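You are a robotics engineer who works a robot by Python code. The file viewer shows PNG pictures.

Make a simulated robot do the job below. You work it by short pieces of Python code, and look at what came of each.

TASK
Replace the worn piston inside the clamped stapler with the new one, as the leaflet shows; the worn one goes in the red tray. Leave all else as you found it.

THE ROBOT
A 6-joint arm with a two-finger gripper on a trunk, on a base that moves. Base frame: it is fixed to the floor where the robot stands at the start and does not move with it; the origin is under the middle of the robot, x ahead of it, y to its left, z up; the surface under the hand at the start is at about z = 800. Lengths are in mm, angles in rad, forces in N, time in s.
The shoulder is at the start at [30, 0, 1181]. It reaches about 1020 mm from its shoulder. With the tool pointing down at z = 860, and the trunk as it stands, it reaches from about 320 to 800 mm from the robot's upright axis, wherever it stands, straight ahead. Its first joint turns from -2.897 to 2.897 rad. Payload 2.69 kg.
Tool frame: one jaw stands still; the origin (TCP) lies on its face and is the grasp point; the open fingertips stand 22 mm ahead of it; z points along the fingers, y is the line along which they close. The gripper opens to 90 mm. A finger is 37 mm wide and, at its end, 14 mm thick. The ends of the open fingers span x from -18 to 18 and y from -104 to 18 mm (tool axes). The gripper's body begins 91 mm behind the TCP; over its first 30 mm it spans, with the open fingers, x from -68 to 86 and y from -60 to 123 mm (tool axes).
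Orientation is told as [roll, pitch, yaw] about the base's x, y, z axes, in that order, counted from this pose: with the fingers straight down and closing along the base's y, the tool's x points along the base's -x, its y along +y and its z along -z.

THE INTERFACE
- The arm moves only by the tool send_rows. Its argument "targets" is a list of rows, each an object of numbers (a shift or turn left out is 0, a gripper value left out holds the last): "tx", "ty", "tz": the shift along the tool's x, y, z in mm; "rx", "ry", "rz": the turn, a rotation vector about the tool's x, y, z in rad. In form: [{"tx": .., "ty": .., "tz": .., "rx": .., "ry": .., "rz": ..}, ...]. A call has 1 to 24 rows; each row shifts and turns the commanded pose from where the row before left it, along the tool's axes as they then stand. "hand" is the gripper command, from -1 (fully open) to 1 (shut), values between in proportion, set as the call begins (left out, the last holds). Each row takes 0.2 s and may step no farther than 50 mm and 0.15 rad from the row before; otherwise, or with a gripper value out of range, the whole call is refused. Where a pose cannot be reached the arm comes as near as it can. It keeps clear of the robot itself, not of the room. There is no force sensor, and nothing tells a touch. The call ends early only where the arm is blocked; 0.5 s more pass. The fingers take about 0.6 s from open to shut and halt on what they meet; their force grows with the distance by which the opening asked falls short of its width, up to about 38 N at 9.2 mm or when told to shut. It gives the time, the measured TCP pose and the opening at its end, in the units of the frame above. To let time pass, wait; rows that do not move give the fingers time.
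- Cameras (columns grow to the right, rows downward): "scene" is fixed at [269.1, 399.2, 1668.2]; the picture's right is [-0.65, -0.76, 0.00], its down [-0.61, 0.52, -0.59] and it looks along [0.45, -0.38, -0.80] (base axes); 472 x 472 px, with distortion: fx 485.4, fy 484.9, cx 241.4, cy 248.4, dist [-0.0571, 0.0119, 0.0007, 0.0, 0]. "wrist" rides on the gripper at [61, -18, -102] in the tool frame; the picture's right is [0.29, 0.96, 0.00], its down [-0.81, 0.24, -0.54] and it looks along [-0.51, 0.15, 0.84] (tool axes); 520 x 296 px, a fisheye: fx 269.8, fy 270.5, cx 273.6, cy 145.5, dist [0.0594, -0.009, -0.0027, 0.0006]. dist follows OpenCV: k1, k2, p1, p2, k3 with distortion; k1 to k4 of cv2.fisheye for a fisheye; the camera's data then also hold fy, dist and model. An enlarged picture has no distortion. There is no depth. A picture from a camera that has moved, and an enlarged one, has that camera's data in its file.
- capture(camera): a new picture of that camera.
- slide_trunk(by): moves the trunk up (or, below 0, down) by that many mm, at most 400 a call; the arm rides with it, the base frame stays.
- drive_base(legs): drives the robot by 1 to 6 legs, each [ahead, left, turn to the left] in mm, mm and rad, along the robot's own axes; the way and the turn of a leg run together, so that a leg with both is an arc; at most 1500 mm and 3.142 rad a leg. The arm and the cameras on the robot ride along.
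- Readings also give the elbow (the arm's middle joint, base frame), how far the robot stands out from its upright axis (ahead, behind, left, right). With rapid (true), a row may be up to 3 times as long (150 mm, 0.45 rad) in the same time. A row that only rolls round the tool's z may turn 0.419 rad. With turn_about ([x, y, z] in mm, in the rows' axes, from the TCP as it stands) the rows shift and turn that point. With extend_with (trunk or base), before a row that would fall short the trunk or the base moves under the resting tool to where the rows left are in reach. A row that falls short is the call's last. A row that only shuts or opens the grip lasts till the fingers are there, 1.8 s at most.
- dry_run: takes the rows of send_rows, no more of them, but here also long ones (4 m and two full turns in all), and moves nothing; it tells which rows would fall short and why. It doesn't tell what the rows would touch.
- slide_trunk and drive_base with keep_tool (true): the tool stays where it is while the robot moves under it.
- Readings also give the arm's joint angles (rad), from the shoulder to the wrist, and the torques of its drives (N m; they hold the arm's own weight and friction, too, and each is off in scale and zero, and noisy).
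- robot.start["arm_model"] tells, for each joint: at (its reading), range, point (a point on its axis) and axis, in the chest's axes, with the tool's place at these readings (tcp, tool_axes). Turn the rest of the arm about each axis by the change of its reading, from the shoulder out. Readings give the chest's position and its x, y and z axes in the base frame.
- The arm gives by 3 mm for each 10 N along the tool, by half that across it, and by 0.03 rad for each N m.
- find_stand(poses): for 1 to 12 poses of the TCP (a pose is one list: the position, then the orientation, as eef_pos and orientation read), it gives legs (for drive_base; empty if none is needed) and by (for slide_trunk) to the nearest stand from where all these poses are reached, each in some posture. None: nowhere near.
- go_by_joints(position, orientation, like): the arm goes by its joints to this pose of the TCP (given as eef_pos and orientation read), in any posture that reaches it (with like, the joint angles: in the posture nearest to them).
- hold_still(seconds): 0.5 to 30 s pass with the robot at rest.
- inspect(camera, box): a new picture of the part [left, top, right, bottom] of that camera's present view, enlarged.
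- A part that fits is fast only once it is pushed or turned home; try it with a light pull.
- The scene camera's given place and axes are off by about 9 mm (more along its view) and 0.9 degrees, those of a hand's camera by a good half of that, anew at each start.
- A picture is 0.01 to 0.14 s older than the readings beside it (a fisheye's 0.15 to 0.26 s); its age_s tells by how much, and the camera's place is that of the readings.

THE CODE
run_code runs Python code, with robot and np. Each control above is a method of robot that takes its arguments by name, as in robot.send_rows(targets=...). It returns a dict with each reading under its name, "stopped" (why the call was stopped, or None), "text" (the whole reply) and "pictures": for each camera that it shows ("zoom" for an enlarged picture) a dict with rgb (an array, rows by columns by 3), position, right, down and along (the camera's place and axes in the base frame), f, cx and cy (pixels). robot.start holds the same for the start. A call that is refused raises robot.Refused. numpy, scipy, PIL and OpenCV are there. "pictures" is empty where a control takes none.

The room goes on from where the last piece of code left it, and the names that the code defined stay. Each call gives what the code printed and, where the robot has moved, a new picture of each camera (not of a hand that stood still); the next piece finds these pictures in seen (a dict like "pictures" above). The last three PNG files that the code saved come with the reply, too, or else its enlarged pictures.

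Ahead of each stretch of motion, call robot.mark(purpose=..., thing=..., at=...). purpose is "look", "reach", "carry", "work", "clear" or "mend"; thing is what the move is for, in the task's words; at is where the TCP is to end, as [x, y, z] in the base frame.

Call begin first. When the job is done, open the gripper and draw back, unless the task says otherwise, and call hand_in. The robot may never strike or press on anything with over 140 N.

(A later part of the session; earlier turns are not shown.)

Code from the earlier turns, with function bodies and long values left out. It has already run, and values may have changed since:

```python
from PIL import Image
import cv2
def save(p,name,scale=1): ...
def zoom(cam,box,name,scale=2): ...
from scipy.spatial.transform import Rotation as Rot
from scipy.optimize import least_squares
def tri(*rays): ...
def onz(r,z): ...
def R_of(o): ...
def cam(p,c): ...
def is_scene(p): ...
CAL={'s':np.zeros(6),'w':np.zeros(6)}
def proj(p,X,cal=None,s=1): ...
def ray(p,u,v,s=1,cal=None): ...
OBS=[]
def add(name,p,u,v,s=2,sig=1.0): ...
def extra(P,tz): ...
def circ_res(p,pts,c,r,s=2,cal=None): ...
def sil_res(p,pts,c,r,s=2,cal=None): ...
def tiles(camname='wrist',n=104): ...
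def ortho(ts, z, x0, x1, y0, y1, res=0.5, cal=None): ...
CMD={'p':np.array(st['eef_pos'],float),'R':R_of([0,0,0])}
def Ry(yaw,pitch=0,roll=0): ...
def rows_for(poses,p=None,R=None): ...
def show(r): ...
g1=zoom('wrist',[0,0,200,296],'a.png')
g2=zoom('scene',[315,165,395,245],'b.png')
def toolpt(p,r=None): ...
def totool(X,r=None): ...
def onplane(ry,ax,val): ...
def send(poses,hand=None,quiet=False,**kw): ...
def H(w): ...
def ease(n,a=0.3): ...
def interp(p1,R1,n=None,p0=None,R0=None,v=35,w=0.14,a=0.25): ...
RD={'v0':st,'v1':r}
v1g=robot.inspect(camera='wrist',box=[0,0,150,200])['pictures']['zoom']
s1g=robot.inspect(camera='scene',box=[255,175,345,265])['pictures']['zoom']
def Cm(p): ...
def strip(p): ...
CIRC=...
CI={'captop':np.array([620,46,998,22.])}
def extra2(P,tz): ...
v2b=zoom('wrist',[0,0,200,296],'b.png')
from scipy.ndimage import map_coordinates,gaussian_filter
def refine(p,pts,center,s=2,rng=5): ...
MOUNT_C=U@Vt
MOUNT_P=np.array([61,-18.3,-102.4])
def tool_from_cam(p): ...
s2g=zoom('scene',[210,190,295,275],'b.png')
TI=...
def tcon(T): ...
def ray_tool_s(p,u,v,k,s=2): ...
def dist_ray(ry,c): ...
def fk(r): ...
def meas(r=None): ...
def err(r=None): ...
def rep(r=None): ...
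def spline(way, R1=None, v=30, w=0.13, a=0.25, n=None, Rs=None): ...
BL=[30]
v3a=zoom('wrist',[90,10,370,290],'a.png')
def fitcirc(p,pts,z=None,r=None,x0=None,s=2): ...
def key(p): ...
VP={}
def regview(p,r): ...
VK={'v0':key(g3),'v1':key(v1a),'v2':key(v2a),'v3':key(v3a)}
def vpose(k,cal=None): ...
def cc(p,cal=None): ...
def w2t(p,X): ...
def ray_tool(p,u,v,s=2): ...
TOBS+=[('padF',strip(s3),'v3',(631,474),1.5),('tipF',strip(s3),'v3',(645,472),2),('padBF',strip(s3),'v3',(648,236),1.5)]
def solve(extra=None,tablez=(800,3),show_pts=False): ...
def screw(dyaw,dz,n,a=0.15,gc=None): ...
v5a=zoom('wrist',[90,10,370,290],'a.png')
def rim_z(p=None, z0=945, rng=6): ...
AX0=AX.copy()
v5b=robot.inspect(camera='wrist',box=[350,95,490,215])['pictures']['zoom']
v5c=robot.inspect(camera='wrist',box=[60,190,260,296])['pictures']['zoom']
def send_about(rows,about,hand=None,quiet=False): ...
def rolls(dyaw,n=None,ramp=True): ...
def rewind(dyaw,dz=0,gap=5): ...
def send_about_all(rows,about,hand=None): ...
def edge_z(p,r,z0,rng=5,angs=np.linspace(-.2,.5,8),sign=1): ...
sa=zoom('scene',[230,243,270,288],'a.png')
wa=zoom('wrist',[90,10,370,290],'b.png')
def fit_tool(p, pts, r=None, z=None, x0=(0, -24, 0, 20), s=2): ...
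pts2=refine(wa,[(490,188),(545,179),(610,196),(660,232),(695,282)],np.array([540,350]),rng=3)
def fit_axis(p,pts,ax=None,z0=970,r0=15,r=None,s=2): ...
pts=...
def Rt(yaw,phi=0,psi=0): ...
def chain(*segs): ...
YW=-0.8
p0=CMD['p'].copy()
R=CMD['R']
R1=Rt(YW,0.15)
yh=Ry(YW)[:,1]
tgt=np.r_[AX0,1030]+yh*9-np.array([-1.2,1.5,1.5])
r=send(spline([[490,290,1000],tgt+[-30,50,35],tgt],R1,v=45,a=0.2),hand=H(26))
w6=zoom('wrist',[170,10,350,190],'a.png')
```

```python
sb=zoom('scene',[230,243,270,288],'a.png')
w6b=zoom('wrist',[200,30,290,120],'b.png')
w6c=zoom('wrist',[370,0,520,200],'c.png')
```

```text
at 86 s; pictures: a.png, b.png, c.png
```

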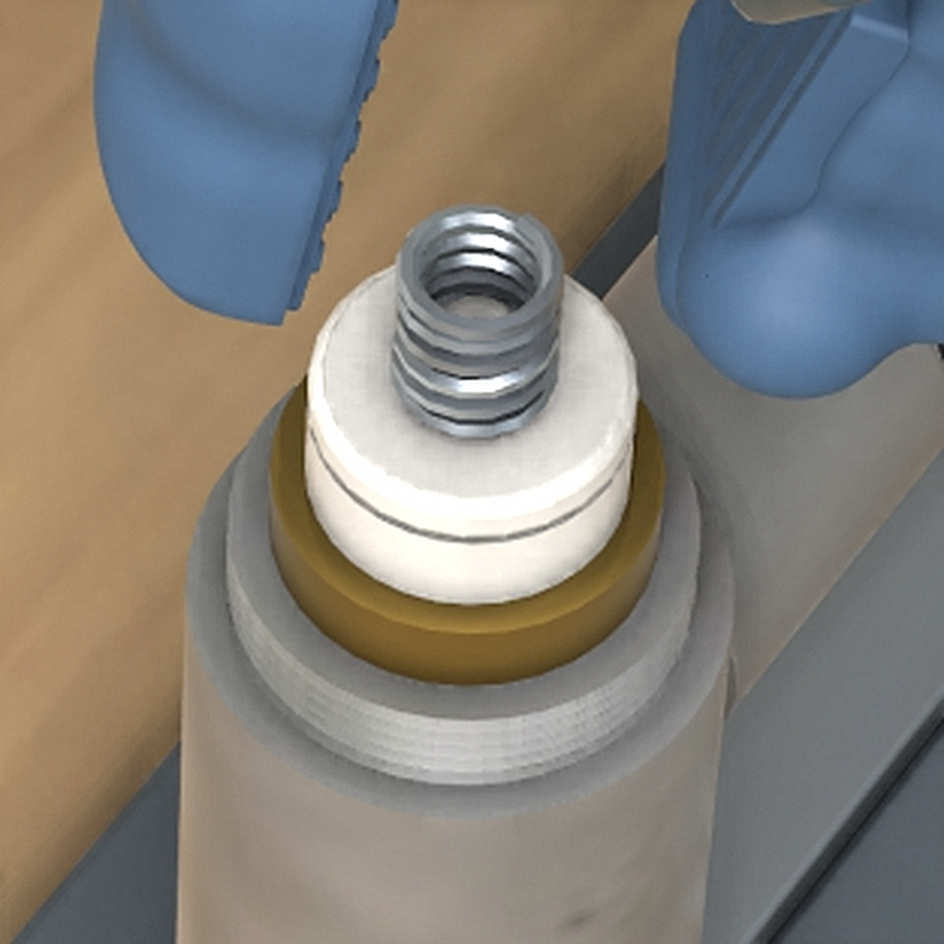

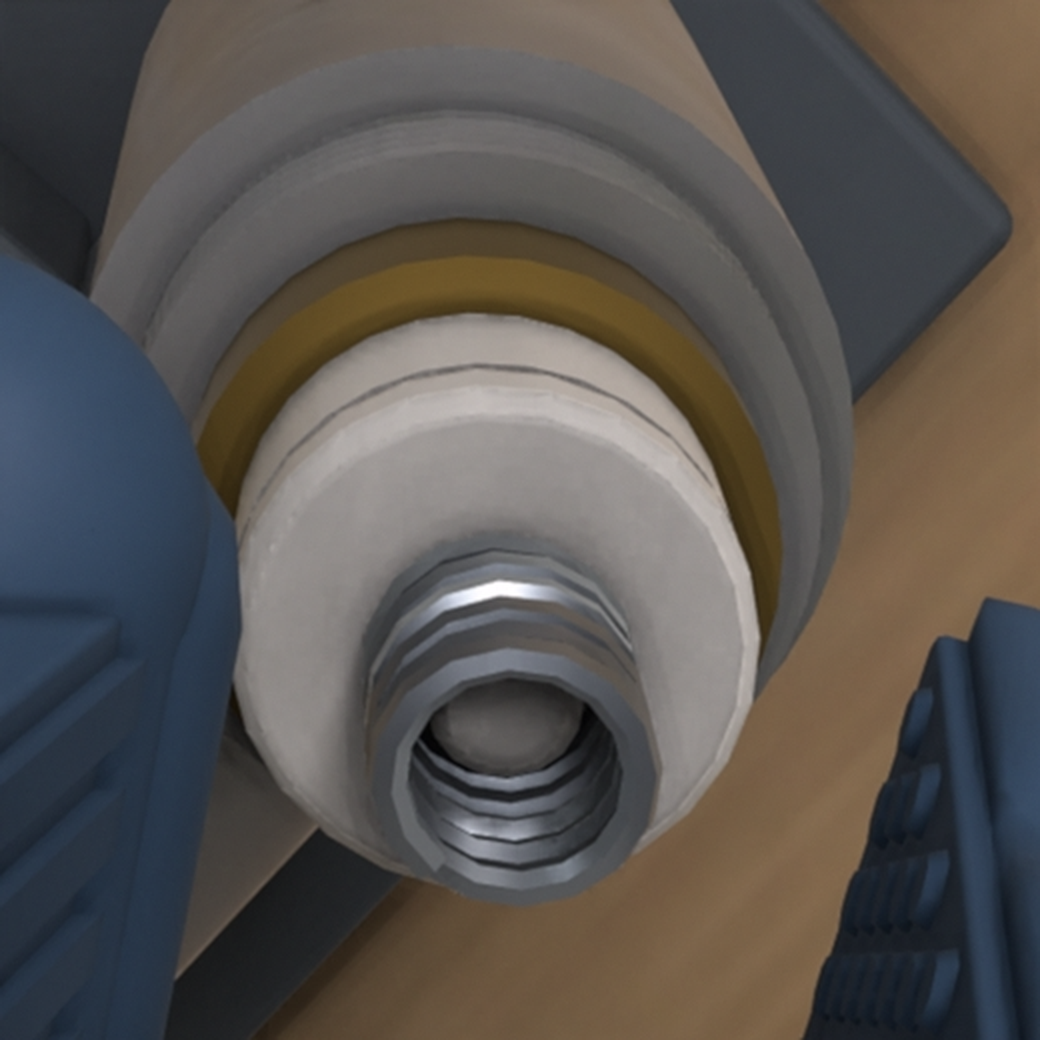

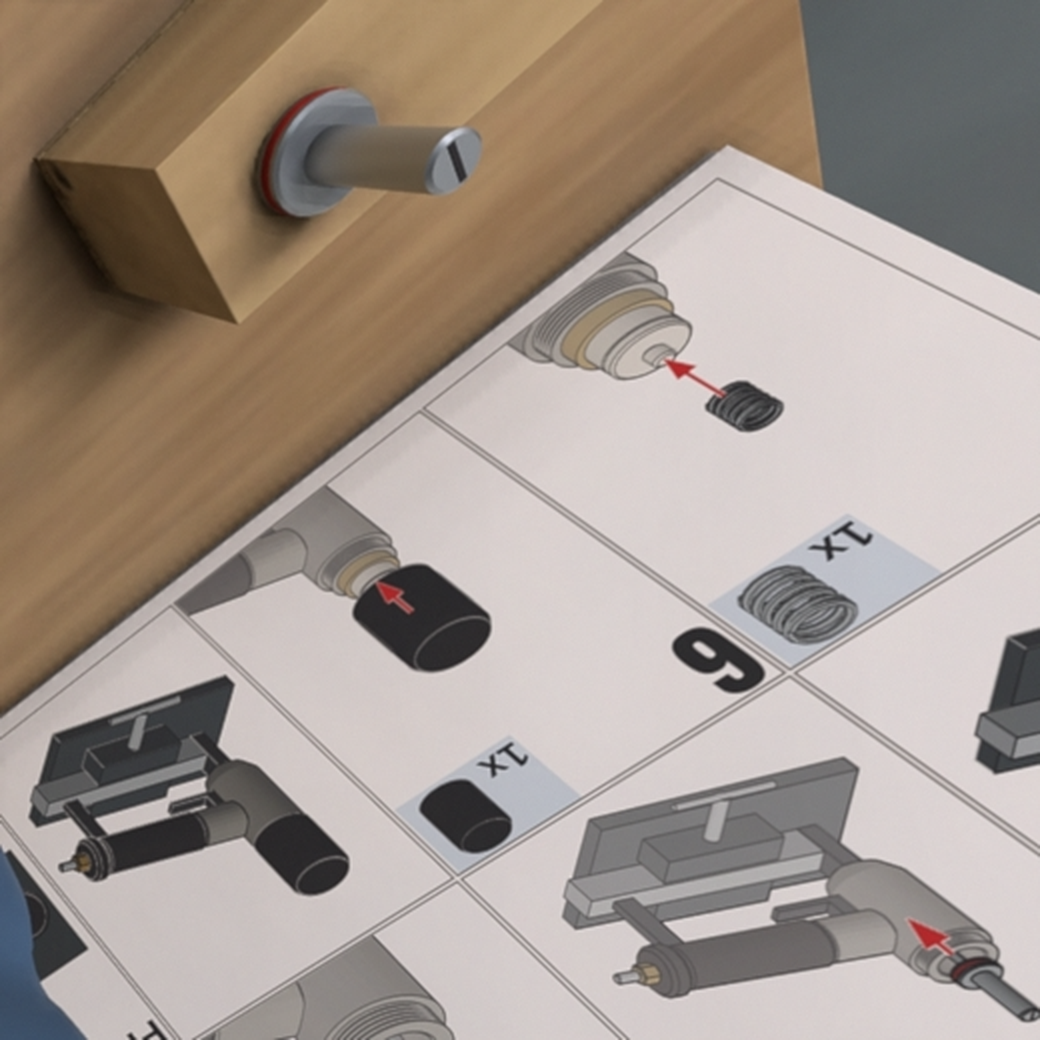

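```python
cc(w6);VK['v6']=key(w6)
add('blk1',w6c,158,168);add('blk2',w6c,237,323);add('ptop',w6c,455,160);add('blkb1',w6c,35,159,sig=2.5)
add('blk1',v5b,262,416);add('blk2',v5b,193,646);add('blk3',v5b,963,419);add('blk4',v5b,828,649);add('hole',v5b,728,540);add('ptop',v5b,543,720);add('blkb1',v5b,132,255,sig=2.5)
add('leaf1',v5c,710,298);add('lab3',v5c,452,340);add('lab2',v5c,424,384);add('L1',v5c,762,583);add('L2',v5c,783,430);add('L3',v5c,987,432);add('L4',v5c,733,318)
TOBS+=[('padN',strip(sb),'v6',(297,311),3),('tipN',strip(sb),'v6',(281,325),3),('padN',strip(w6b),'v6',(941,637),3),('tipN',strip(w6b),'v6',(987,599),3)]
def addc(n,p,pts,cen,sg,init,rng=2.5):
    CI.setdefault(n,np.array(init,float));CIRC.append((n,strip(p),refine(p,pts,np.array(cen),rng=rng),sg))
addc('bodytop',w6b,[(130,215),(270,93),(460,47),(650,101),(790,230),(851,400)],(470,440),.1,[*AX0,946,25.4])
addc('bodytop',sb,[(187,590),(230,700),(330,780),(470,817),(620,775),(710,690),(735,590)],(460,600),.15,None or [0,0,0,0])
addc('necktop',sb,[(229,530),(262,632),(350,695),(470,718),(600,682),(680,605),(699,520)],(463,530),.15,[*AX0,955,20.5])
addc('necktop',w6b,[(230,235),(340,168),(470,145),(620,181),(740,278)],(470,480),.15,[*AX0,955,20.5])
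addc('ringbot',w6b,[(250,322),(340,250),(470,219),(600,251),(700,335)],(480,500),.1,[*AX0,955,17])
addc('ringbot',sb,[(290,600),(360,660),(465,685),(570,658),(635,600)],(465,520),.15,[*AX0,955,17])
addc('ringtop',w6b,[(230,400),(330,299),(470,257),(620,298),(730,400),(780,550)],(485,550),.1,[*AX0,963,17])
addc('ringtop',sb,[(272,465),(305,555),(380,608),(470,624),(570,598),(640,540),(664,465)],(468,470),.2,[*AX0,963,17])
addc('valvebot',w6b,[(280,408),(370,340),(480,314),(600,345),(680,416)],(485,560),.1,[*AX0,963,14])
addc('valvebot',sb,[(320,525),(380,583),(470,604),(560,583),(618,530)],(470,470),.15,[*AX0,963,14])
addc('valvetop',w6b,[(300,495),(390,435),(500,415),(610,451),(700,530),(740,650),(705,765)],(495,650),.15,[*AX0,977,13])
addc('valvetop',sb,[(322,380),(355,455),(470,497),(580,460),(626,385),(360,300)],(473,380),.2,[*AX0,977,13])
addc('sprtop',w6b,[(410,770),(440,705),(510,674),(590,706),(622,780),(590,845),(520,870)],(517,772),.25,[*AX0,991,5])
addc('sprtop',sb,[(420,268),(440,235),(480,222),(540,268),(520,305),(480,317),(440,303)],(480,268),.3,[*AX0,991,5])
def extra3(P,tz): return np.r_[extra2(P,tz)]
_tcon=tcon
def tcon(T): return _tcon(T)
import types
src_axis=['bodytop','necktop']
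def solve(extra=None,tablez=(800.5,1.5),show_pts=False):
    names=sorted({o[0] for o in OBS if sum(q[0]==o[0] for q in OBS)>1});obs=[o for o in OBS if o[0] in names]
    X0=np.array([tri(*[ray(o[1],*o[2]) for o in obs if o[0]==n])[0] for n in names])
    cn=sorted({c[0] for c in CIRC});nc=len(cn);tn=sorted(TI);nt=len(tn)
    vk=sorted({key(o[1]) for o in obs+CIRC if not is_scene(o[1])}|{VK[t[2]] for t in TOBS});nv=len(vk)
    i1=13+4*nc;i2=i1+3*nt;i3=i2+6*nv
    def un(x):
        cal={'s':x[:6],'w':x[6:12]};cal.update(zip(vk,x[i2:i3].reshape(-1,6)))
        return cal,dict(zip(cn,x[13:i1].reshape(-1,4))),dict(zip(tn,x[i1:i2].reshape(-1,3))),dict(zip(names,x[i3:].reshape(-1,3)))
    def tp(k,q,cal):
        P,R=vpose(VK[k],cal);return P+R@q
    def f(x):
        cal,Cc,T,P=un(x)
        r=[(proj(p,P[n],cal)-uv)/sg for n,p,uv,sg in obs]
        r+=[circ_res(p,pts,Cc[n][:3],Cc[n][3],cal=cal)/sg for n,p,pts,sg in CIRC]
        r+=[(proj(p,tp(k,T[n],cal),cal,s=2)-uv)/2/sg for n,p,k,uv,sg in TOBS]
        r.append(tcon(T))
        for n in cn:
            if n!='captop': r.append((Cc['captop']-Cc[n])[:2]/(0.12 if n in('capbot','bodytop','necktop','bore') else 0.5))
        for a,b in(('ringbot','necktop'),('valvebot','ringtop')): r.append([(Cc[a][2]-Cc[b][2])/.2])
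        r.append((Cc['ringbot']-Cc['ringtop'])[[0,1,3]]/.1);r.append((Cc['valvebot']-Cc['valvetop'])[:2]/.1)
        r.append((x[i2:i3].reshape(-1,6)/np.array([.001,.001,.001,.5,.5,.5])).ravel())
        r.append(x[:3]/0.012);r.append(x[3:6]/np.array([7,7,12]));r.append(x[6:9]/0.007);r.append(x[9:12]/np.array([3.5,3.5,7]))
        r.append([(x[12]-tablez[0])/tablez[1]])
        if extra: r.append(extra(P,x[12]))
        return np.concatenate(r)
    s=least_squares(f,np.r_[CAL['s'],CAL['w'],800,np.concatenate([CI[n] for n in cn]),np.concatenate([TI[n] for n in tn]),np.concatenate([VP[k]['d'] for k in vk]),X0.ravel()],x_scale='jac',loss='soft_l1',f_scale=2,max_nfev=30)
    x=s.x;cal,Cc,T,P=un(x);CAL.update(s=cal['s'],w=cal['w']);CI.update(Cc);TI.update(T)
    for k in vk: VP[k]['d']=cal[k].copy();print(np.array(k),cal[k][:3]*1000,cal[k][3:])
    sd=np.sqrt(np.diag(np.linalg.pinv(s.jac.T@s.jac)))
    print('scene',x[:3]*57.3,x[3:6],'wrist',x[6:9]*57.3,x[9:12],'+-',sd[6:9]*57.3,sd[9:12],'table',x[12],sd[12],'cost',s.cost)
    for n in cn: print(n,Cc[n],[np.abs(circ_res(p,pts,Cc[n][:3],Cc[n][3])).max().round(2) for m,p,pts,sg in CIRC if m==n])
    print(T);print('cam in tool',MOUNT_P+MOUNT_C@x[9:12])
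    print([(n,k,(proj(p,tp(k,T[n],None),s=2)-uv).round(0).tolist()) for n,p,k,uv,sg in TOBS])
    if show_pts:
        for n in names: print(n,P[n],[ (proj(p,P[n])-uv).round(1).tolist() for m,p,uv,sg in obs if m==n])
    return P
PT=solve(extra2,show_pts=True)
```

```text
[ 480.4  -77.8 1188.7] [-0.94  0.06  0.49] [-0.18  0.1   0.04]
[ 563.7   78.  1127.5] [0.34 0.02 0.16] [-0.97  0.34 -0.13]
[ 564.9   55.4 1078.8] [ 0.42  0.53 -1.69] [ 0.46 -0.26 -0.19]
[ 574.    67.8 1178.4] [-0.07 -0.65  0.61] [ 0.47  0.12 -0.08]
[ 681.6   64.8 1078.5] [ 0.15  0.1  -0.27] [1.25 0.19 1.18]
[ 686.5   61.  1148.8] [0.03 0.51 0.31] [-0.98 -0.53 -0.49]
scene [ 0.76  0.75 -1.14] [ 10.63   2.97 -13.29] wrist [-0.14  0.56  0.1 ] [0.48 3.46 9.39] +- [0.08 0.12 0.19] [0.41 0.49 0.91] table 800.7179491985145 1.133670754555593 cost 143.1200678554164
bodytop [623.29  50.47 945.4   24.05] [np.float64(0.14), np.float64(0.54)]
capbot [623.51  50.44 945.2   25.45] [np.float64(0.22), np.float64(0.33), np.float64(0.27), np.float64(0.07), np.float64(0.09)]
captop [623.39  50.47 998.01  22.31] [np.float64(0.78), np.float64(1.1), np.float64(0.63), np.float64(0.05)]
necktop [623.45  50.45 954.19  20.6 ] [np.float64(0.22), np.float64(0.23)]
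ringbot [623.42  50.42 954.07  16.93] [np.float64(0.2), np.float64(0.06)]
ringtop [623.48  50.51 962.51  16.94] [np.float64(0.15), np.float64(0.85)]
sprtop [623.29  50.56 991.54   5.09] [np.float64(0.27), np.float64(0.37)]
valvebot [623.43  50.45 962.37  14.01] [np.float64(0.03), np.float64(0.08)]
valvetop [623.41  50.42 976.49  12.96] [np.float64(0.49), np.float64(0.49)]
{'padB': array([ 14.55,   2.05, -44.28]), 'padBF': array([-14.57,   1.56, -43.92]), 'padF': array([-15.12,   1.54,  22.99]), 'padN': array([15.18,  1.72, 23.07]), 'tipF': array([-17.49,   2.77,  21.99]), 'tipN': array([17.62,  2.84, 21.98])}
cam in tool [ 53.53 -15.53 -96.33]
[('padN', 'v1', [-7.0, -3.0]), ('padF', 'v2', [4.0, 5.0]), ('padN', 'v0', [-2.0, -0.0]), ('tipN', 'v1', [-8.0, -3.0]), ('tipN', 'v0', [-3.0, -1.0]), ('tipN', 'v0', [-3.0, 5.0]), ('padBF', 'v2', [2.0, -1.0]), ('padB', 'v0', [-5.0, -2.0]), ('tipF', 'v2', [4.0, 3.0]), ('padF', 'v1', [-6.0, -2.0]), ('padF', 'v0', [-3.0, -2.0]), ('padF', 'v3', [-3.0, -3.0]), ('tipF', 'v3', [-2.0, -4.0]), ('padBF', 'v3', [-1.0, -5.0]), ('padN', 'v6', [-1.0, -0.0]), ('tipN', 'v6', [0.0, -1.0]), ('padN', 'v6', [0.0, 1.0]), ('tipN', 'v6', [-2.0, 2.0])]
L1 [912.26  49.58 885.76] [[0.1, -0.2], [0.3, -0.2], [-0.3, -0.7]]
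L2 [888.86  43.67 845.12] [[0.0, 0.0], [0.1, 0.0], [0.0, -0.2]]
L3 [871.07 112.69 844.76] [[0.0, 0.1], [0.1, -0.0], [-0.4, -0.1]]
L4 [876.15  15.41 811.25] [[-0.0, -0.7], [-0.1, -0.8], [0.0, -0.7]]
T1 [571.68 -78.97 828.45] [[0.5, -0.0], [-0.4, 0.6], [-0.0, -0.3]]
T2 [552.21 -11.86 828.47] [[-1.6, 0.4], [-0.3, -0.0], [-0.0, -0.6], [0.7, 0.7]]
blk1 [657.38 206.28 865.41] [[0.6, 0.5], [0.1, 0.1], [-1.1, 0.4], [0.5, 1.2]]
blk2 [704.74 219.81 865.43] [[-0.3, -0.6], [-0.1, -0.8], [0.7, -0.4], [-0.4, -0.3]]
blk3 [624.31 321.12 865.35] [[0.3, 0.0], [-0.1, -0.3], [0.4, 0.9]]
blk4 [672.04 335.53 865.49] [[-0.4, 0.2], [-0.9, -0.6], [0.1, -0.1]]
blkb1 [657.52 206.   800.72] [[-0.5, 0.6], [0.5, -0.3], [-0.2, -0.8], [0.1, 0.5]]
blkb3 [624.42 321.4  800.59] [[1.3, -1.0], [0.7, -0.4]]
hole [656.57 299.85 865.4 ] [[0.3, 0.3], [0.2, -0.1], [-0.1, 0.5]]
knot1 [ 548.77 -128.88  800.71] [[-0.5, 0.7], [0.6, 0.5], [0.3, 0.3]]
knot3 [ 575.94 -136.89  800.71] [[-0.1, 0.3], [0.3, -0.1]]
lab1 [ 945.84 -172.57  828.66] [[-0.0, -0.0], [0.0, -0.1]]
lab2 [921.27 -84.97 828.66] [[-0.0, 1.3], [-0.5, 0.2], [0.6, 0.5], [-0.4, -0.0]]
lab3 [922.78 -86.   807.29] [[-0.1, 0.1], [-0.1, 0.2], [-0.0, -0.2], [-0.2, 0.0]]
lab4 [ 947.67 -173.17  806.62] [[-0.0, 0.1], [-0.2, 0.2]]
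leaf1 [877.23   5.23 803.22] [[-0.5, 0.2], [-0.1, 0.1], [-0.5, 0.8], [0.7, -0.5]]
nip [ 679.   -143.83  914.47] [[-1.0, -0.7], [-0.2, -0.6], [-0.3, 0.2]]
pap [ 649.35 -510.65  806.07] [[-0.4, -0.2], [-0.3, 0.3]]
plate1 [ 606.83 -108.24  812.42] [[-0.4, -0.3], [1.4, 0.9], [-1.6, 0.9]]
plate2 [559.02  61.51 812.62] [[-0.0, 1.5], [-0.8, 0.4]]
ptop [673.06 242.01 911.29] [[0.0, -0.4], [0.4, 0.1], [0.9, 0.1], [-0.6, -0.7]]
strip [814.86 -58.58 804.31] [[1.5, 0.6], [-1.3, 1.3], [-0.7, -0.9]]
at 86 s; pictures: none, as the robot has not moved
```

```python
AX=CI['necktop'][:2].copy()
def ray_tool_s(p,u,v,k,s=2):
    o,d=ray(p,u,v,s);P,R=vpose(VK[k]);return (o-P)@R,d@R
ra=[(ray_tool_s(sb,*uv,'v6'),1) for uv in refine(sb,[(700,345),(745,385),(800,398),(860,381)],np.array([795,290]))]
ra+=[(ray_tool(w6,*uv),1) for uv in refine(w6,[(150,269),(90,285),(220,290),(270,345)],np.array([160,400]))]
ra+=[(ray_tool(w6,*uv),-1) for uv in refine(w6,[(200,790),(170,806),(220,765)],np.array([130,720]))]
s=least_squares(lambda x:[dist_ray(ry,np.array([sg*x[0],x[1],x[2]]))-x[3] for ry,sg in ra],[13,-35,9,9]);print(s.x,s.fun);cap26=s.x
def yz_dist(ry,c):
    o,d=ry;d2=d[1:]/np.linalg.norm(d[1:]);w=c-o[1:];return abs(w[0]*d2[1]-w[1]*d2[0])
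print([yz_dist(ray_tool(w6,*uv),s.x[1:3]) for uv in [(305,460),(290,550),(264,690)]],[yz_dist(ray_tool_s(sb,*uv,'v6'),s.x[1:3]) for uv in [(657,270),(664,180),(678,50)]])
data={0:[(ray_tool_s(g2,*uv,'v0'),1) for uv in [(872,345),(860,378),(830,400),(800,405)]]+[(ray_tool(g1,*uv),1) for uv in [(415,185),(370,195),(480,203),(520,240)]],
1:[(ray_tool_s(s1g,*uv,'v1'),1) for uv in [(587,790),(600,752),(610,830),(650,847),(685,836)]]+[(ray_tool(v1g,*uv),1) for uv in [(670,326),(620,340),(730,340),(790,385)]],
2:[(ray_tool_s(s2g,*uv,'v2'),-1) for uv in [(458,795),(445,750),(440,830),(405,845)]]+[(ray_tool(v2b,*uv),1) for uv in [(615,223),(575,240),(670,240),(700,275)]],
3:[(ray_tool(v5a,*uv),1) for uv in [(265,149),(215,163),(320,170),(350,210)]],
4:[(ray_tool(v3a,*uv),1) for uv in [(105,111),(55,125),(170,132),(205,175)]]}
cs=[]
for k,w in zip(data,(89.9,75.7,69.7,49.2,65.3)):
    q=least_squares(lambda x:[dist_ray(ry,np.array([sg*cap26[0],x[0],x[1]]))-cap26[3] for ry,sg in data[k]],[-w-9,5]);print(w,q.x,np.abs(q.fun).max());cs.append(q.x)
print('pad back',least_squares(lambda x:np.r_[np.cross(x-ray_tool(w6,42,617)[0],ray_tool(w6,42,617)[1]),np.cross(x*[-1,1,1]-ray_tool(w6,10,985)[0],ray_tool(w6,10,985)[1])],[12,-30,-20]).x, 'front',onplane(ray_tool(w6,245,458),0,13))
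print('fixed pad edge',[onplane(ray_tool_s(sb,*uv,'v6'),0,x) for uv,x in [((318,270),12),((346,158),12),((380,60),12)]])
```

```text
[ 13.59 -37.03   8.61   9.46] [ 0.16 -0.12 -0.09 -0.15  0.11  0.16  0.07 -0.05 -0.04 -0.13  0.07]
[np.float64(10.986196530980619), np.float64(11.196038150401609), np.float64(11.337696835143293)] [np.float64(11.318776406761458), np.float64(11.550017286229291), np.float64(11.570600595006042)]
89.9 [-97.73  -7.73] 0.4025528475277831
75.7 [-86.11   0.47] 0.782158127024914
69.7 [-79.49   3.01] 0.9059442532380171
49.2 [-59.35   8.03] 0.07751881687619111
65.3 [-75.08   4.33] 0.25755312475806313
pad back [ 13.53 -34.34 -26.91] front [ 13.   -29.81   4.2 ]
fixed pad edge [array([12.  ,  0.53, 21.3 ]), array([12.  ,  1.  ,  5.58]), array([12.  ,  0.66, -8.02])]
at 86 s; pictures: none, as the robot has not moved
```

```python
from scipy.optimize import minimize
from scipy.ndimage import binary_dilation
def circ_pts(c,n=90,R=None):
    a=np.linspace(0,2*np.pi,n,endpoint=False);d=np.c_[np.cos(a),np.sin(a),0*a]
    if R is not None:d=d@R.T
    return np.asarray(c[:3])+c[3]*d
def overlay(p,curves,name,s=2,pts=()):
    im=cv2.resize(p['rgb'],None,fx=s,fy=s,interpolation=cv2.INTER_CUBIC)
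    cols=[(255,0,0),(0,255,0),(0,200,255),(255,0,255),(255,255,0),(255,128,0)]
    for i,X in enumerate(curves):
        for u,v in proj(p,X,s=s):
            if abs(u)<5000 and abs(v)<5000: cv2.circle(im,(int(round(u)),int(round(v))),1,cols[i%6],-1)
    for X in pts:
        u,v=proj(p,X,s=s);cv2.drawMarker(im,(int(round(u)),int(round(v))),(255,0,0),cv2.MARKER_CROSS,12,1)
    Image.fromarray(im).save(name)
def edge_maps(p,sig):
    im=p['rgb'].astype(float);L=np.log(im+12)
    gx=gaussian_filter(L,(sig,sig,0),order=(0,1,0));gy=gaussian_filter(L,(sig,sig,0),order=(1,0,0))
    blue=(im[...,2]>im[...,0]*1.35+3)
    m=~binary_dilation(blue,iterations=int(3+2*sig));return gx*m[...,None],gy*m[...,None]
def edge_score(p,maps,X,Xn):
    uv=proj(p,X);t=proj(p,Xn)-uv;t/=np.linalg.norm(t,axis=1)[:,None];gx,gy=maps;g=0
    for c in range(3):
        g=g+(-t[:,1]*map_coordinates(gx[...,c],[uv[:,1],uv[:,0]],order=1)+t[:,0]*map_coordinates(gy[...,c],[uv[:,1],uv[:,0]],order=1))**2
    return np.sqrt(np.sqrt(g)+1e-4).sum()
def arcs(p,circs,half=1.5,n=50):
    o,_=cc(p);X=[];Xn=[]
    for c in circs:
        a=np.arctan2(o[1]-c[1],o[0]-c[0])+np.linspace(-half,half,n) if len(c)==4 else np.linspace(0,2*np.pi,2*n,endpoint=False)
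        X.append(np.asarray(c[:3])+c[3]*np.c_[np.cos(a),np.sin(a),0*a]);Xn.append(np.asarray(c[:3])+c[3]*np.c_[np.cos(a+.01),np.sin(a+.01),0*a])
    return np.vstack(X),np.vstack(Xn)
def find_shift(p,circs,rng=2.0,fixz=False,half=1.5):
    # shift of the circles (base frame) that best lies on the picture's edges
    X,Xn=arcs(p,circs,half);maps=edge_maps(p,2.0);g=np.arange(-rng,rng+.01,.25)
    best=max(((edge_score(p,maps,X+[a,b,0],Xn+[a,b,0]),a,b) for a in g for b in g));d=np.array([best[1],best[2],0.])
    maps=edge_maps(p,1.0);k=np.array([1,1,0 if fixz else 1.])
    s=minimize(lambda x:-edge_score(p,maps,X+x*k,Xn+x*k)+0.15*x[2]**2,d,method='Nelder-Mead',options=dict(initial_simplex=d+np.vstack([np.zeros(3),.3*np.eye(3)]),xatol=.01,fatol=.001))
    return s.x*k
def align(p,circs,**kw):
    d=find_shift(p,circs,**kw);VP[key(p)]['d'][3:]-=d;print('   aligned by',-d);return vpose(key(p))
FY=0.8;TIPZ=22.7
def grip_pose(ax,rad,ztop,ztip,yaw,phi,gap=0.0):
    R=Rt(yaw,phi);yh=Ry(yaw)[:,1];ze=TIPZ-(ztop-ztip)/np.cos(phi)
    return np.r_[ax,ztop]+yh*(rad+gap)-R@np.array([0,FY,ze]),R
P6,R6=vpose(VK['v6']);e=P6-CMD['p'];print('err',e)
PG,RG=grip_pose(AX,7,991.3,977.0,YW,0.17,gap=0.3);yh=Ry(YW)[:,1];print(PG)
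BL[0]=10
r=send(spline([PG+yh*2.5+[0,0,12]-e,PG+yh*2.0+[0,0,2]-e],RG,v=12,a=0.3),hand=H(25));rep()
w7=zoom('wrist',[200,45,320,165],'a.png');s7a=zoom('scene',[228,238,273,288],'b.png')
STACK=[CI[n] for n in('ringbot','ringtop','valvebot','necktop')]
P,R=align(w7,STACK);print('to go',PG-P,(PG-P)@Ry(YW))
overlay(w7,[circ_pts(c) for c in STACK],'a.png');overlay(s7a,[circ_pts(c) for c in STACK],'b.png',pts=[P+R@TI['tipN'],P+R@TI['padN']])
```

```text
err [-2.1   2.31 -0.49]
[627.13  54.02 999.24]
t 87.6 pos [628.1, 56.2, 1002.3] ori [0.165, 0.001, -0.802] w 25.1 stopped None
   cmd [ 630.66   53.11 1001.73] err [-2.56  3.09  0.57] roterr [-2.8  4.3 -2. ] q [-0.049, 0.653, 0.0, 1.716, 0.182, 0.654, 0.714] tq [1.27, -25.31, -0.19, -9.59, 0.02, -0.03, 0.08]
   meas [ 628.55   56.25 1002.42] err [-2.11  3.15  0.69] rot mrad [-2.61  4.97 -4.25]  axis in tool [-0.64 -7.59 -1.26]
   aligned by [-0.13 -0.39 -0.25]
to go [-1.17 -1.83 -2.89] [-0.5  -2.11  2.89]
at 88 s; pictures: scene, wrist, a.png, b.png
```

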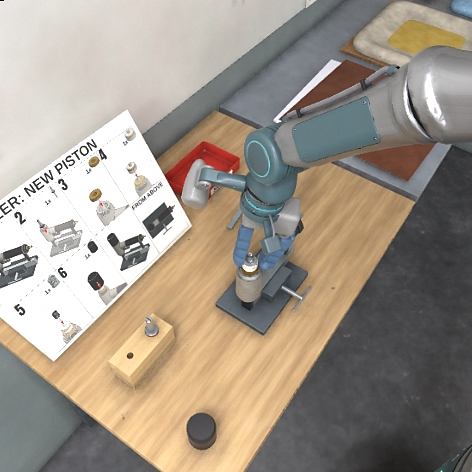

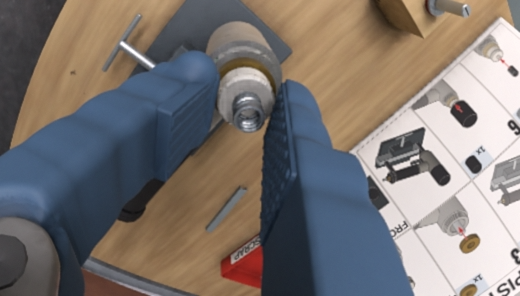

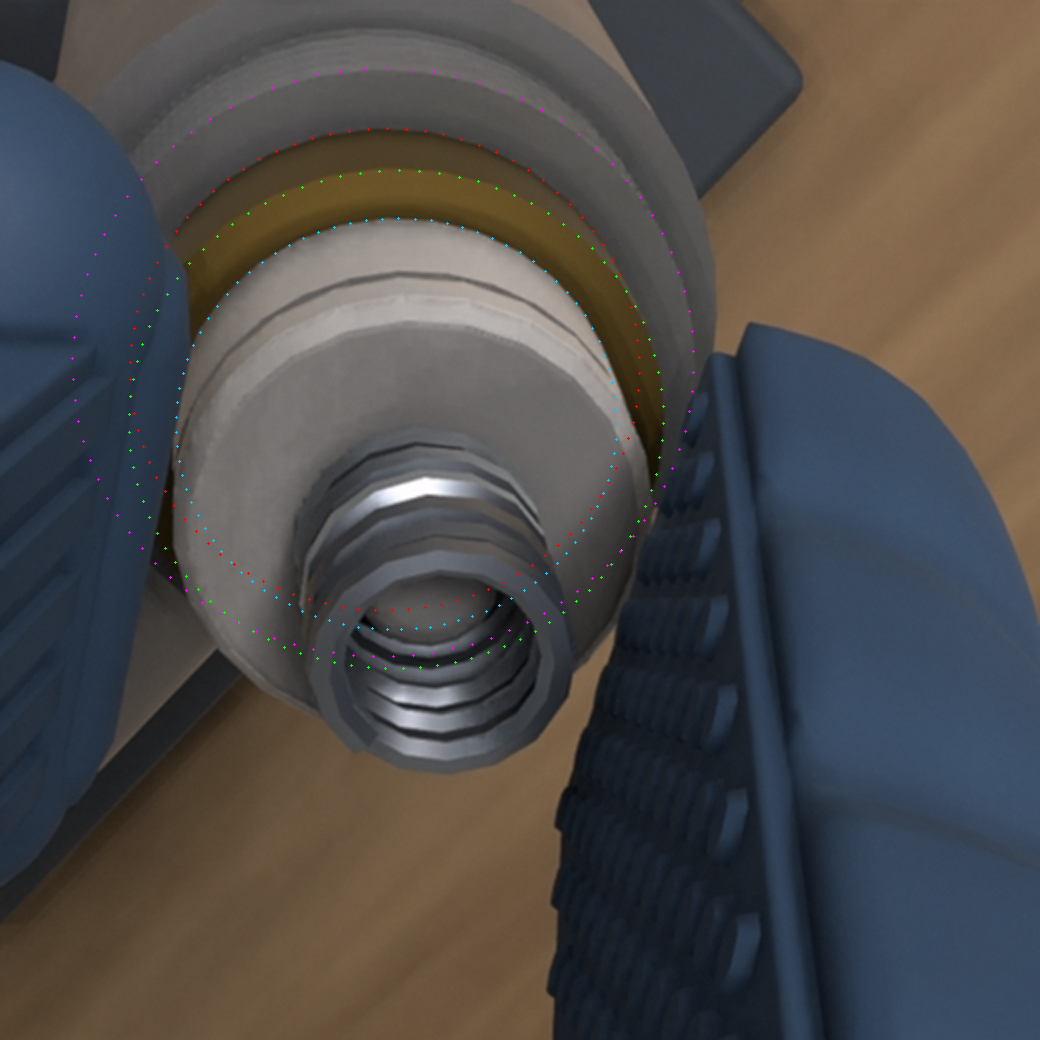

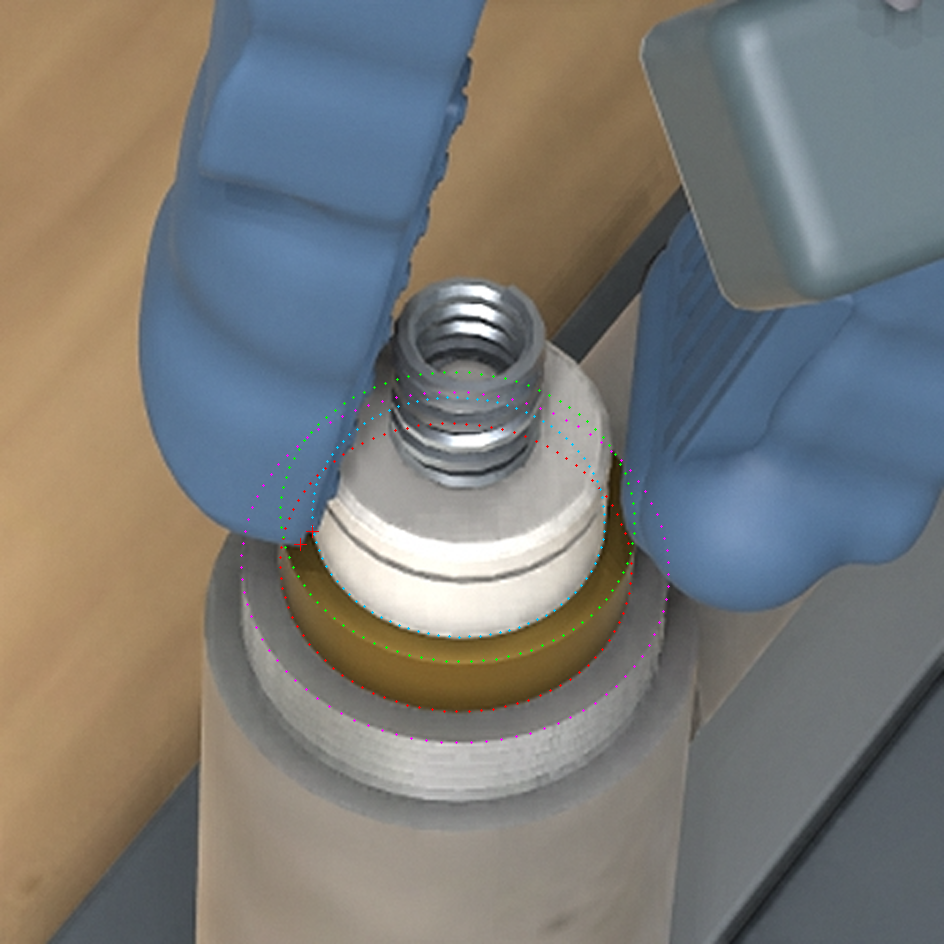

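```python
def nudge(d,n=2,hand=None,R=None,quiet=True):
    p0=CMD['p'].copy();R=CMD['R'] if R is None else R
    return send([(p0+np.asarray(d,float)*(i+1)/n,R) for i in range(n)],hand=hand,quiet=quiet)
def grip(w,quiet=False): return send([(CMD['p'].copy(),CMD['R'].copy())],hand=H(w),quiet=quiet)
def look(name='',circs=None,wb=[200,45,320,165],sbx=[228,238,273,288],ov=True,**kw):
    w=zoom('wrist',wb,'a.png');s=zoom('scene',sbx,'b.png');cc(w)
    P,R=align(w,circs,**kw) if circs else vpose(key(w))
    print('   pose',P,'err',P-CMD['p'],'rot',Rot.from_matrix(R@CMD['R'].T).as_rotvec()*1000)
    if circs and ov:
        overlay(w,[circ_pts(c,60) for c in circs],'a.png');overlay(s,[],'b.png',pts=[P+R@TI['tipN'],P+R@TI['padN']])
    return w,s,P,R
r=nudge(PG-P,2)
w8,s8a,P,R=look(circs=STACK);print('to go',PG-P,(PG-P)@Ry(YW))
if np.abs(PG-P).max()<0.9:
    r=grip(10.5);w8,s8a,P,R=look(circs=STACK)
```

```text
aligned by [0.59 0.31 1.07]
   pose [627.93  54.28 999.56] err [-1.57  3.    0.72] rot [-2.05  5.16 -3.52]
to go [-0.8  -0.26 -0.32] [ 0.37 -0.75  0.32]
t 88.9 pos [627.8, 53.1, 999.4] ori [0.173, 0.004, -0.804] w 13.1 stopped None
   cmd [629.5   51.28 998.84] err [-1.7   1.82  0.56] roterr [ 5.   0.6 -4. ] q [-0.042, 0.651, 0.0, 1.73, 0.197, 0.639, 0.693] tq [1.47, -23.69, -0.05, -9.4, -0.07, -0.07, 0.09]
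   aligned by [-0.89  0.49  0.18]
   pose [626.16  53.64 999.64] err [-3.34  2.36  0.8 ] rot [ 3.83  0.26 -3.92]
at 89 s; pictures: scene, wrist, a.png, b.png
```

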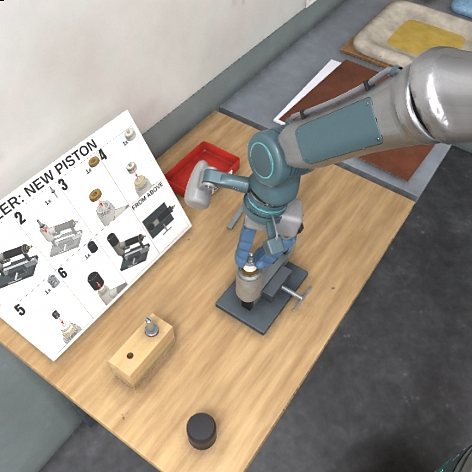

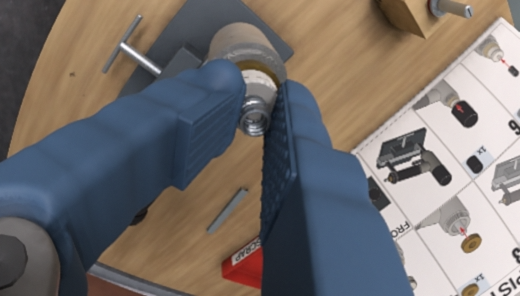

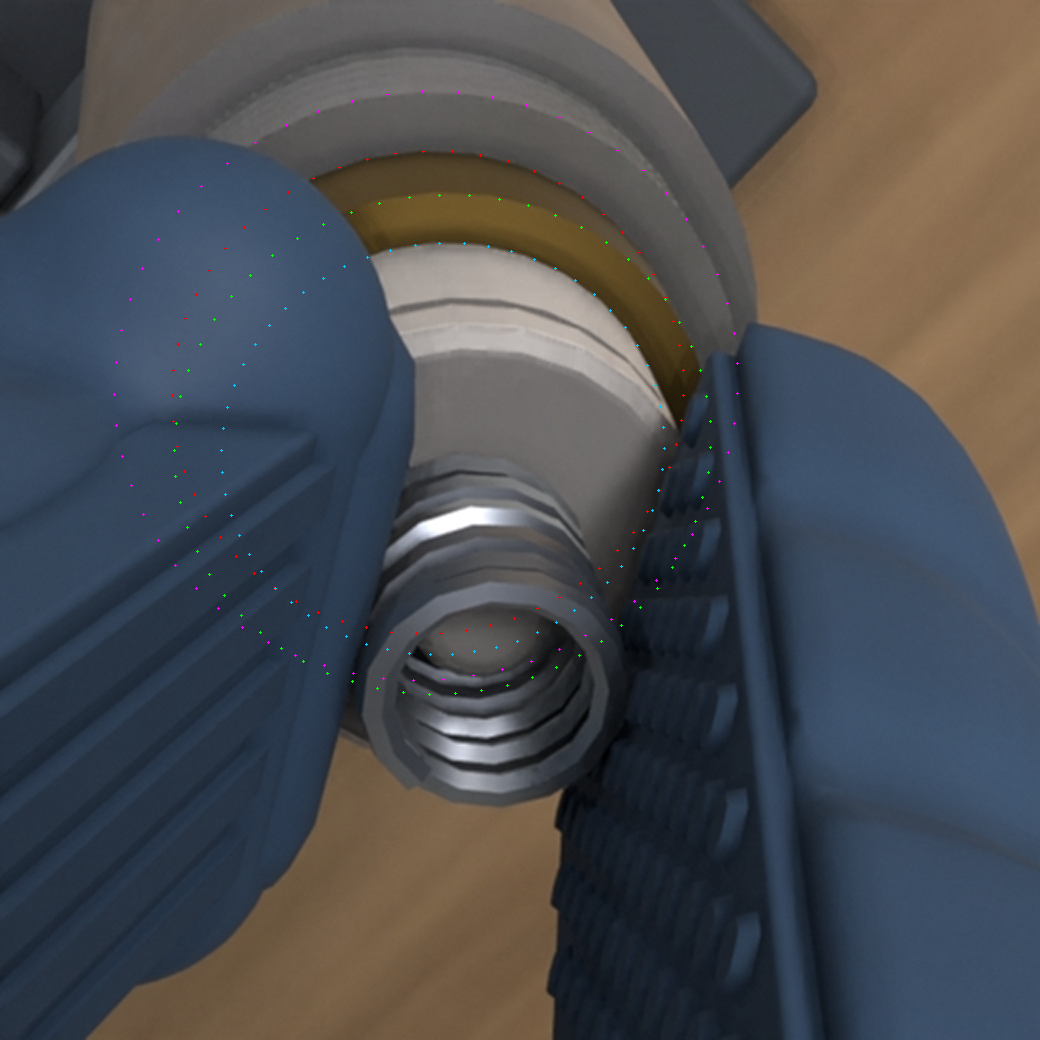

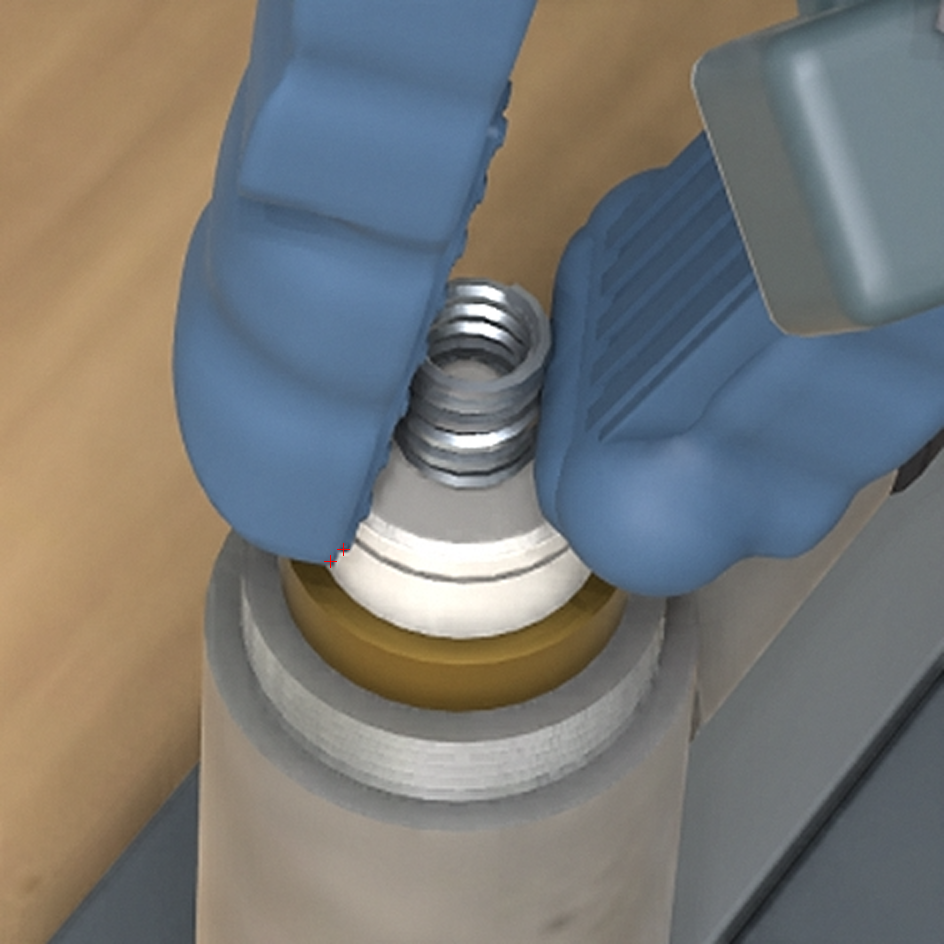

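```python
SPR=dict(cmd=CMD['p'].copy(),P=P.copy(),R=R.copy())
robot.mark(purpose='carry',thing='spring',at=[530,130,824])
p0=CMD['p'].copy();R0_=CMD['R']
r=send([(p0+[0,0,z],R0_) for z in (1.5,4.5,9,14)])
w9,s9a,P,R=look(circs=STACK)
```

```text
t 90.2 pos [628.6, 51.6, 1014.1] ori [0.173, 0.003, -0.801] w 13.1 stopped None
   cmd [ 629.5    51.28 1012.84] err [-0.9   0.32  1.26] roterr [ 4.2 -0.1 -1. ] q [-0.042, 0.63, 0.0, 1.721, 0.19, 0.668, 0.702] tq [1.74, -24.03, -0.18, -9.68, 0.19, -0.07, 0.0]
   aligned by [-1.6   1.31 -0.01]
   pose [ 626.3    53.89 1013.85] err [-3.2   2.61  1.01] rot [ 3.31  0.07 -1.85]
at 90 s; pictures: scene, wrist, a.png, b.png
```

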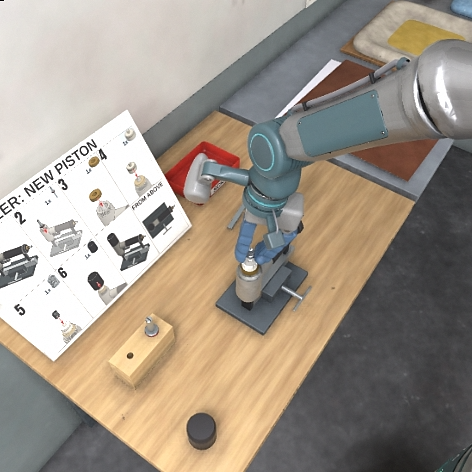

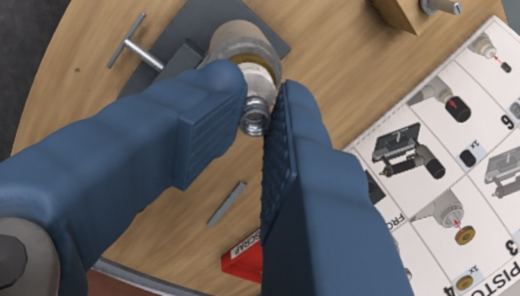

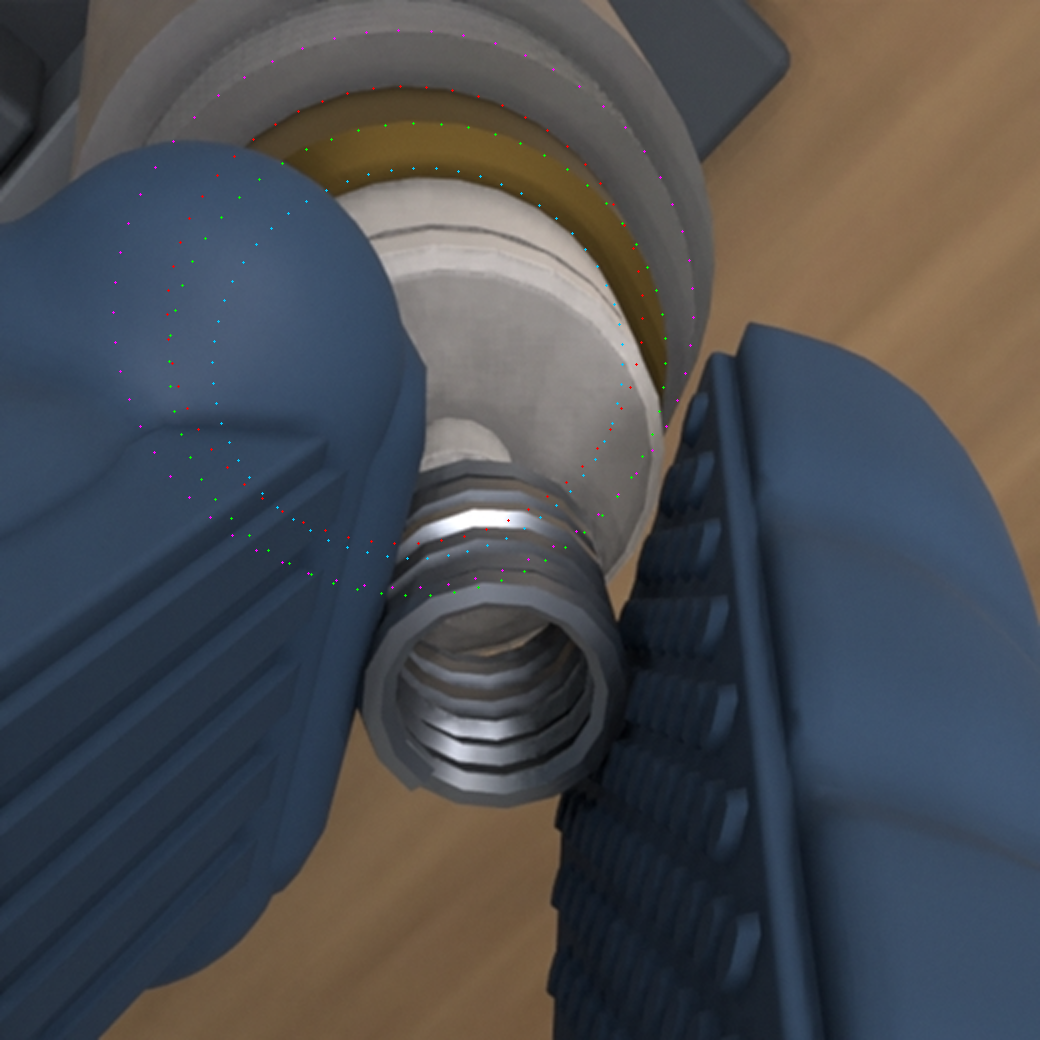

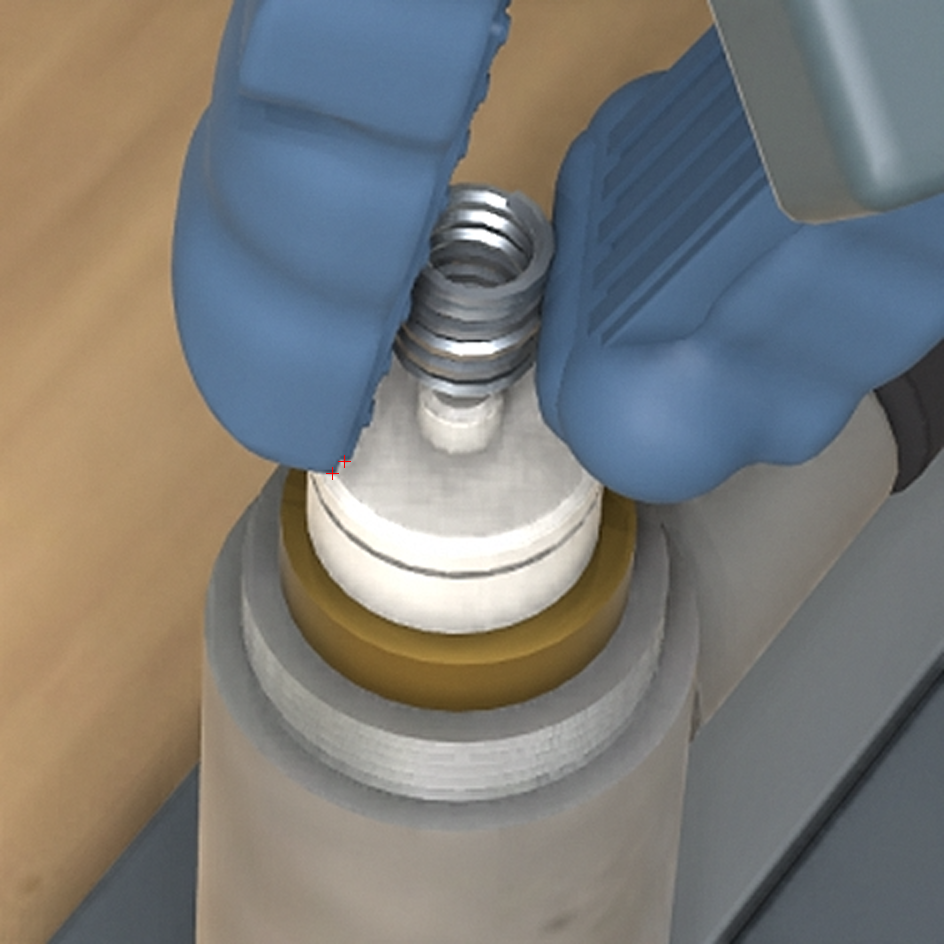

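```python
def fit3d(obs,x0,free_tilt=True,tilt0=(0,0),prior=0.3):
    # obs: (picture, points, radius, offset along the part's axis); x0: centre in base; returns centre, axis
    def f(x):
        n=np.array([x[3],x[4],1.]);n/=np.linalg.norm(n);out=[]
        for p,pts,rad,off in obs:
            c=x[:3]+n*off
            for u,v in pts:
                o,d=ray(p,u,v,2)
                if off is None: continue
                X=o+d*((c-o)@n)/(d@n);out.append((np.linalg.norm(X-c)-rad)/(0.2 if is_scene(p) else 0.1))
        out+=[(x[3]-tilt0[0])/prior,(x[4]-tilt0[1])/prior];return np.array(out)
    s=least_squares(f,np.r_[x0,tilt0],loss='soft_l1');n=np.array([s.x[3],s.x[4],1.]);return s.x[:3],n/np.linalg.norm(n),s.fun
c,n,res=fit3d([(w9,[(398,690),(430,622),(495,602),(565,630),(592,695),(560,755),(495,772)],5.09,0),(s9a,[(445,215),(480,197),(532,243),(515,275),(480,286),(445,272)],5.09,0),
 (w9,[(420,475),(480,459),(545,485),(575,520)],7,-14.3),(s9a,[(410,378),(462,400),(515,380)],7,-14.3)],[*AX,1005])
print(c,n,res);print('tool',(c-P)@R,n@R,'bottom',(c-15*n-P)@R)
pts=refine(w9,[(350,202),(420,178),(500,190),(560,225)],np.array([430,400]));print(fitcirc(w9,pts,z=962.4,r=14.0))
```

```text
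[ 623.27   50.32 1005.75] [-0.05 -0.    1.  ] [-0.2   2.18  0.5  -0.84  1.13  2.82 -1.62 -4.12  0.71 -0.26 -1.36 -1.72 -3.08 -0.9   1.86 -0.53 -1.46  3.21  3.91 -0.22 -0.17 -0.  ]
tool [-0.48 -5.97  7.18] [ 0.04  0.14 -0.99] bottom [-1.03 -8.01 22.03]
(array([624.16,  50.46, 962.4 ,  14.  ]), array([-0.  , -0.  ,  0.01, -0.01]))
at 90 s; pictures: none, as the robot has not moved
```

```python
R=CMD['R'];e=np.array([-2,2.5,1.0])
SP_AT=np.array([525.,125.])
PP=np.r_[SP_AT,800.7]-R@np.array([-1,-8,22.3]);print(PP)
BL[0]=40
r=send(spline([CMD['p']+[0,0,22],[PP[0]+20,PP[1]-10,1020],PP+[0,0,70]-e,PP+[0,0,3]-e],R,v=38,a=0.3));rep()
w10=zoom('wrist',[200,45,320,165],'a.png')
def sbox(X,half=22):
    p=robot.start['pictures']['scene'];o,C=cc(p);q=(np.asarray(X)-o)@C;x,y=q[0]/q[2],q[1]/q[2];r2=x*x+y*y;k=1-0.0571*r2+0.0119*r2*r2
    u,v=241.4+485.4*x*k,248.4+484.9*y*k;u=int(np.clip(u,half,472-half));v=int(np.clip(v,half,472-half));return [u-half,v-half,u+half,v+half]
s10=zoom('scene',sbox(np.r_[SP_AT,812]),'b.png')
```

```text
[527.25 128.58 824.03]
t 93.0 pos [527.0, 128.8, 827.0] ori [0.169, 0.001, -0.806] w 13.1 stopped None
   cmd [529.25 126.08 826.03] err [-2.25  2.72  0.97] roterr [ 0.   1.4 -6. ] q [-0.213, 0.869, 0.0, 1.995, 0.607, 0.157, 0.422] tq [0.91, -24.21, -0.23, -5.35, 0.0, -0.14, 0.03]
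   meas [528.49 128.74 826.95] err [-0.77  2.66  0.92] rot mrad [-0.08 -0.17 -6.39]  axis in tool [-122.24   14.15    2.45]
at 93 s; pictures: scene, wrist, a.png, b.png
```

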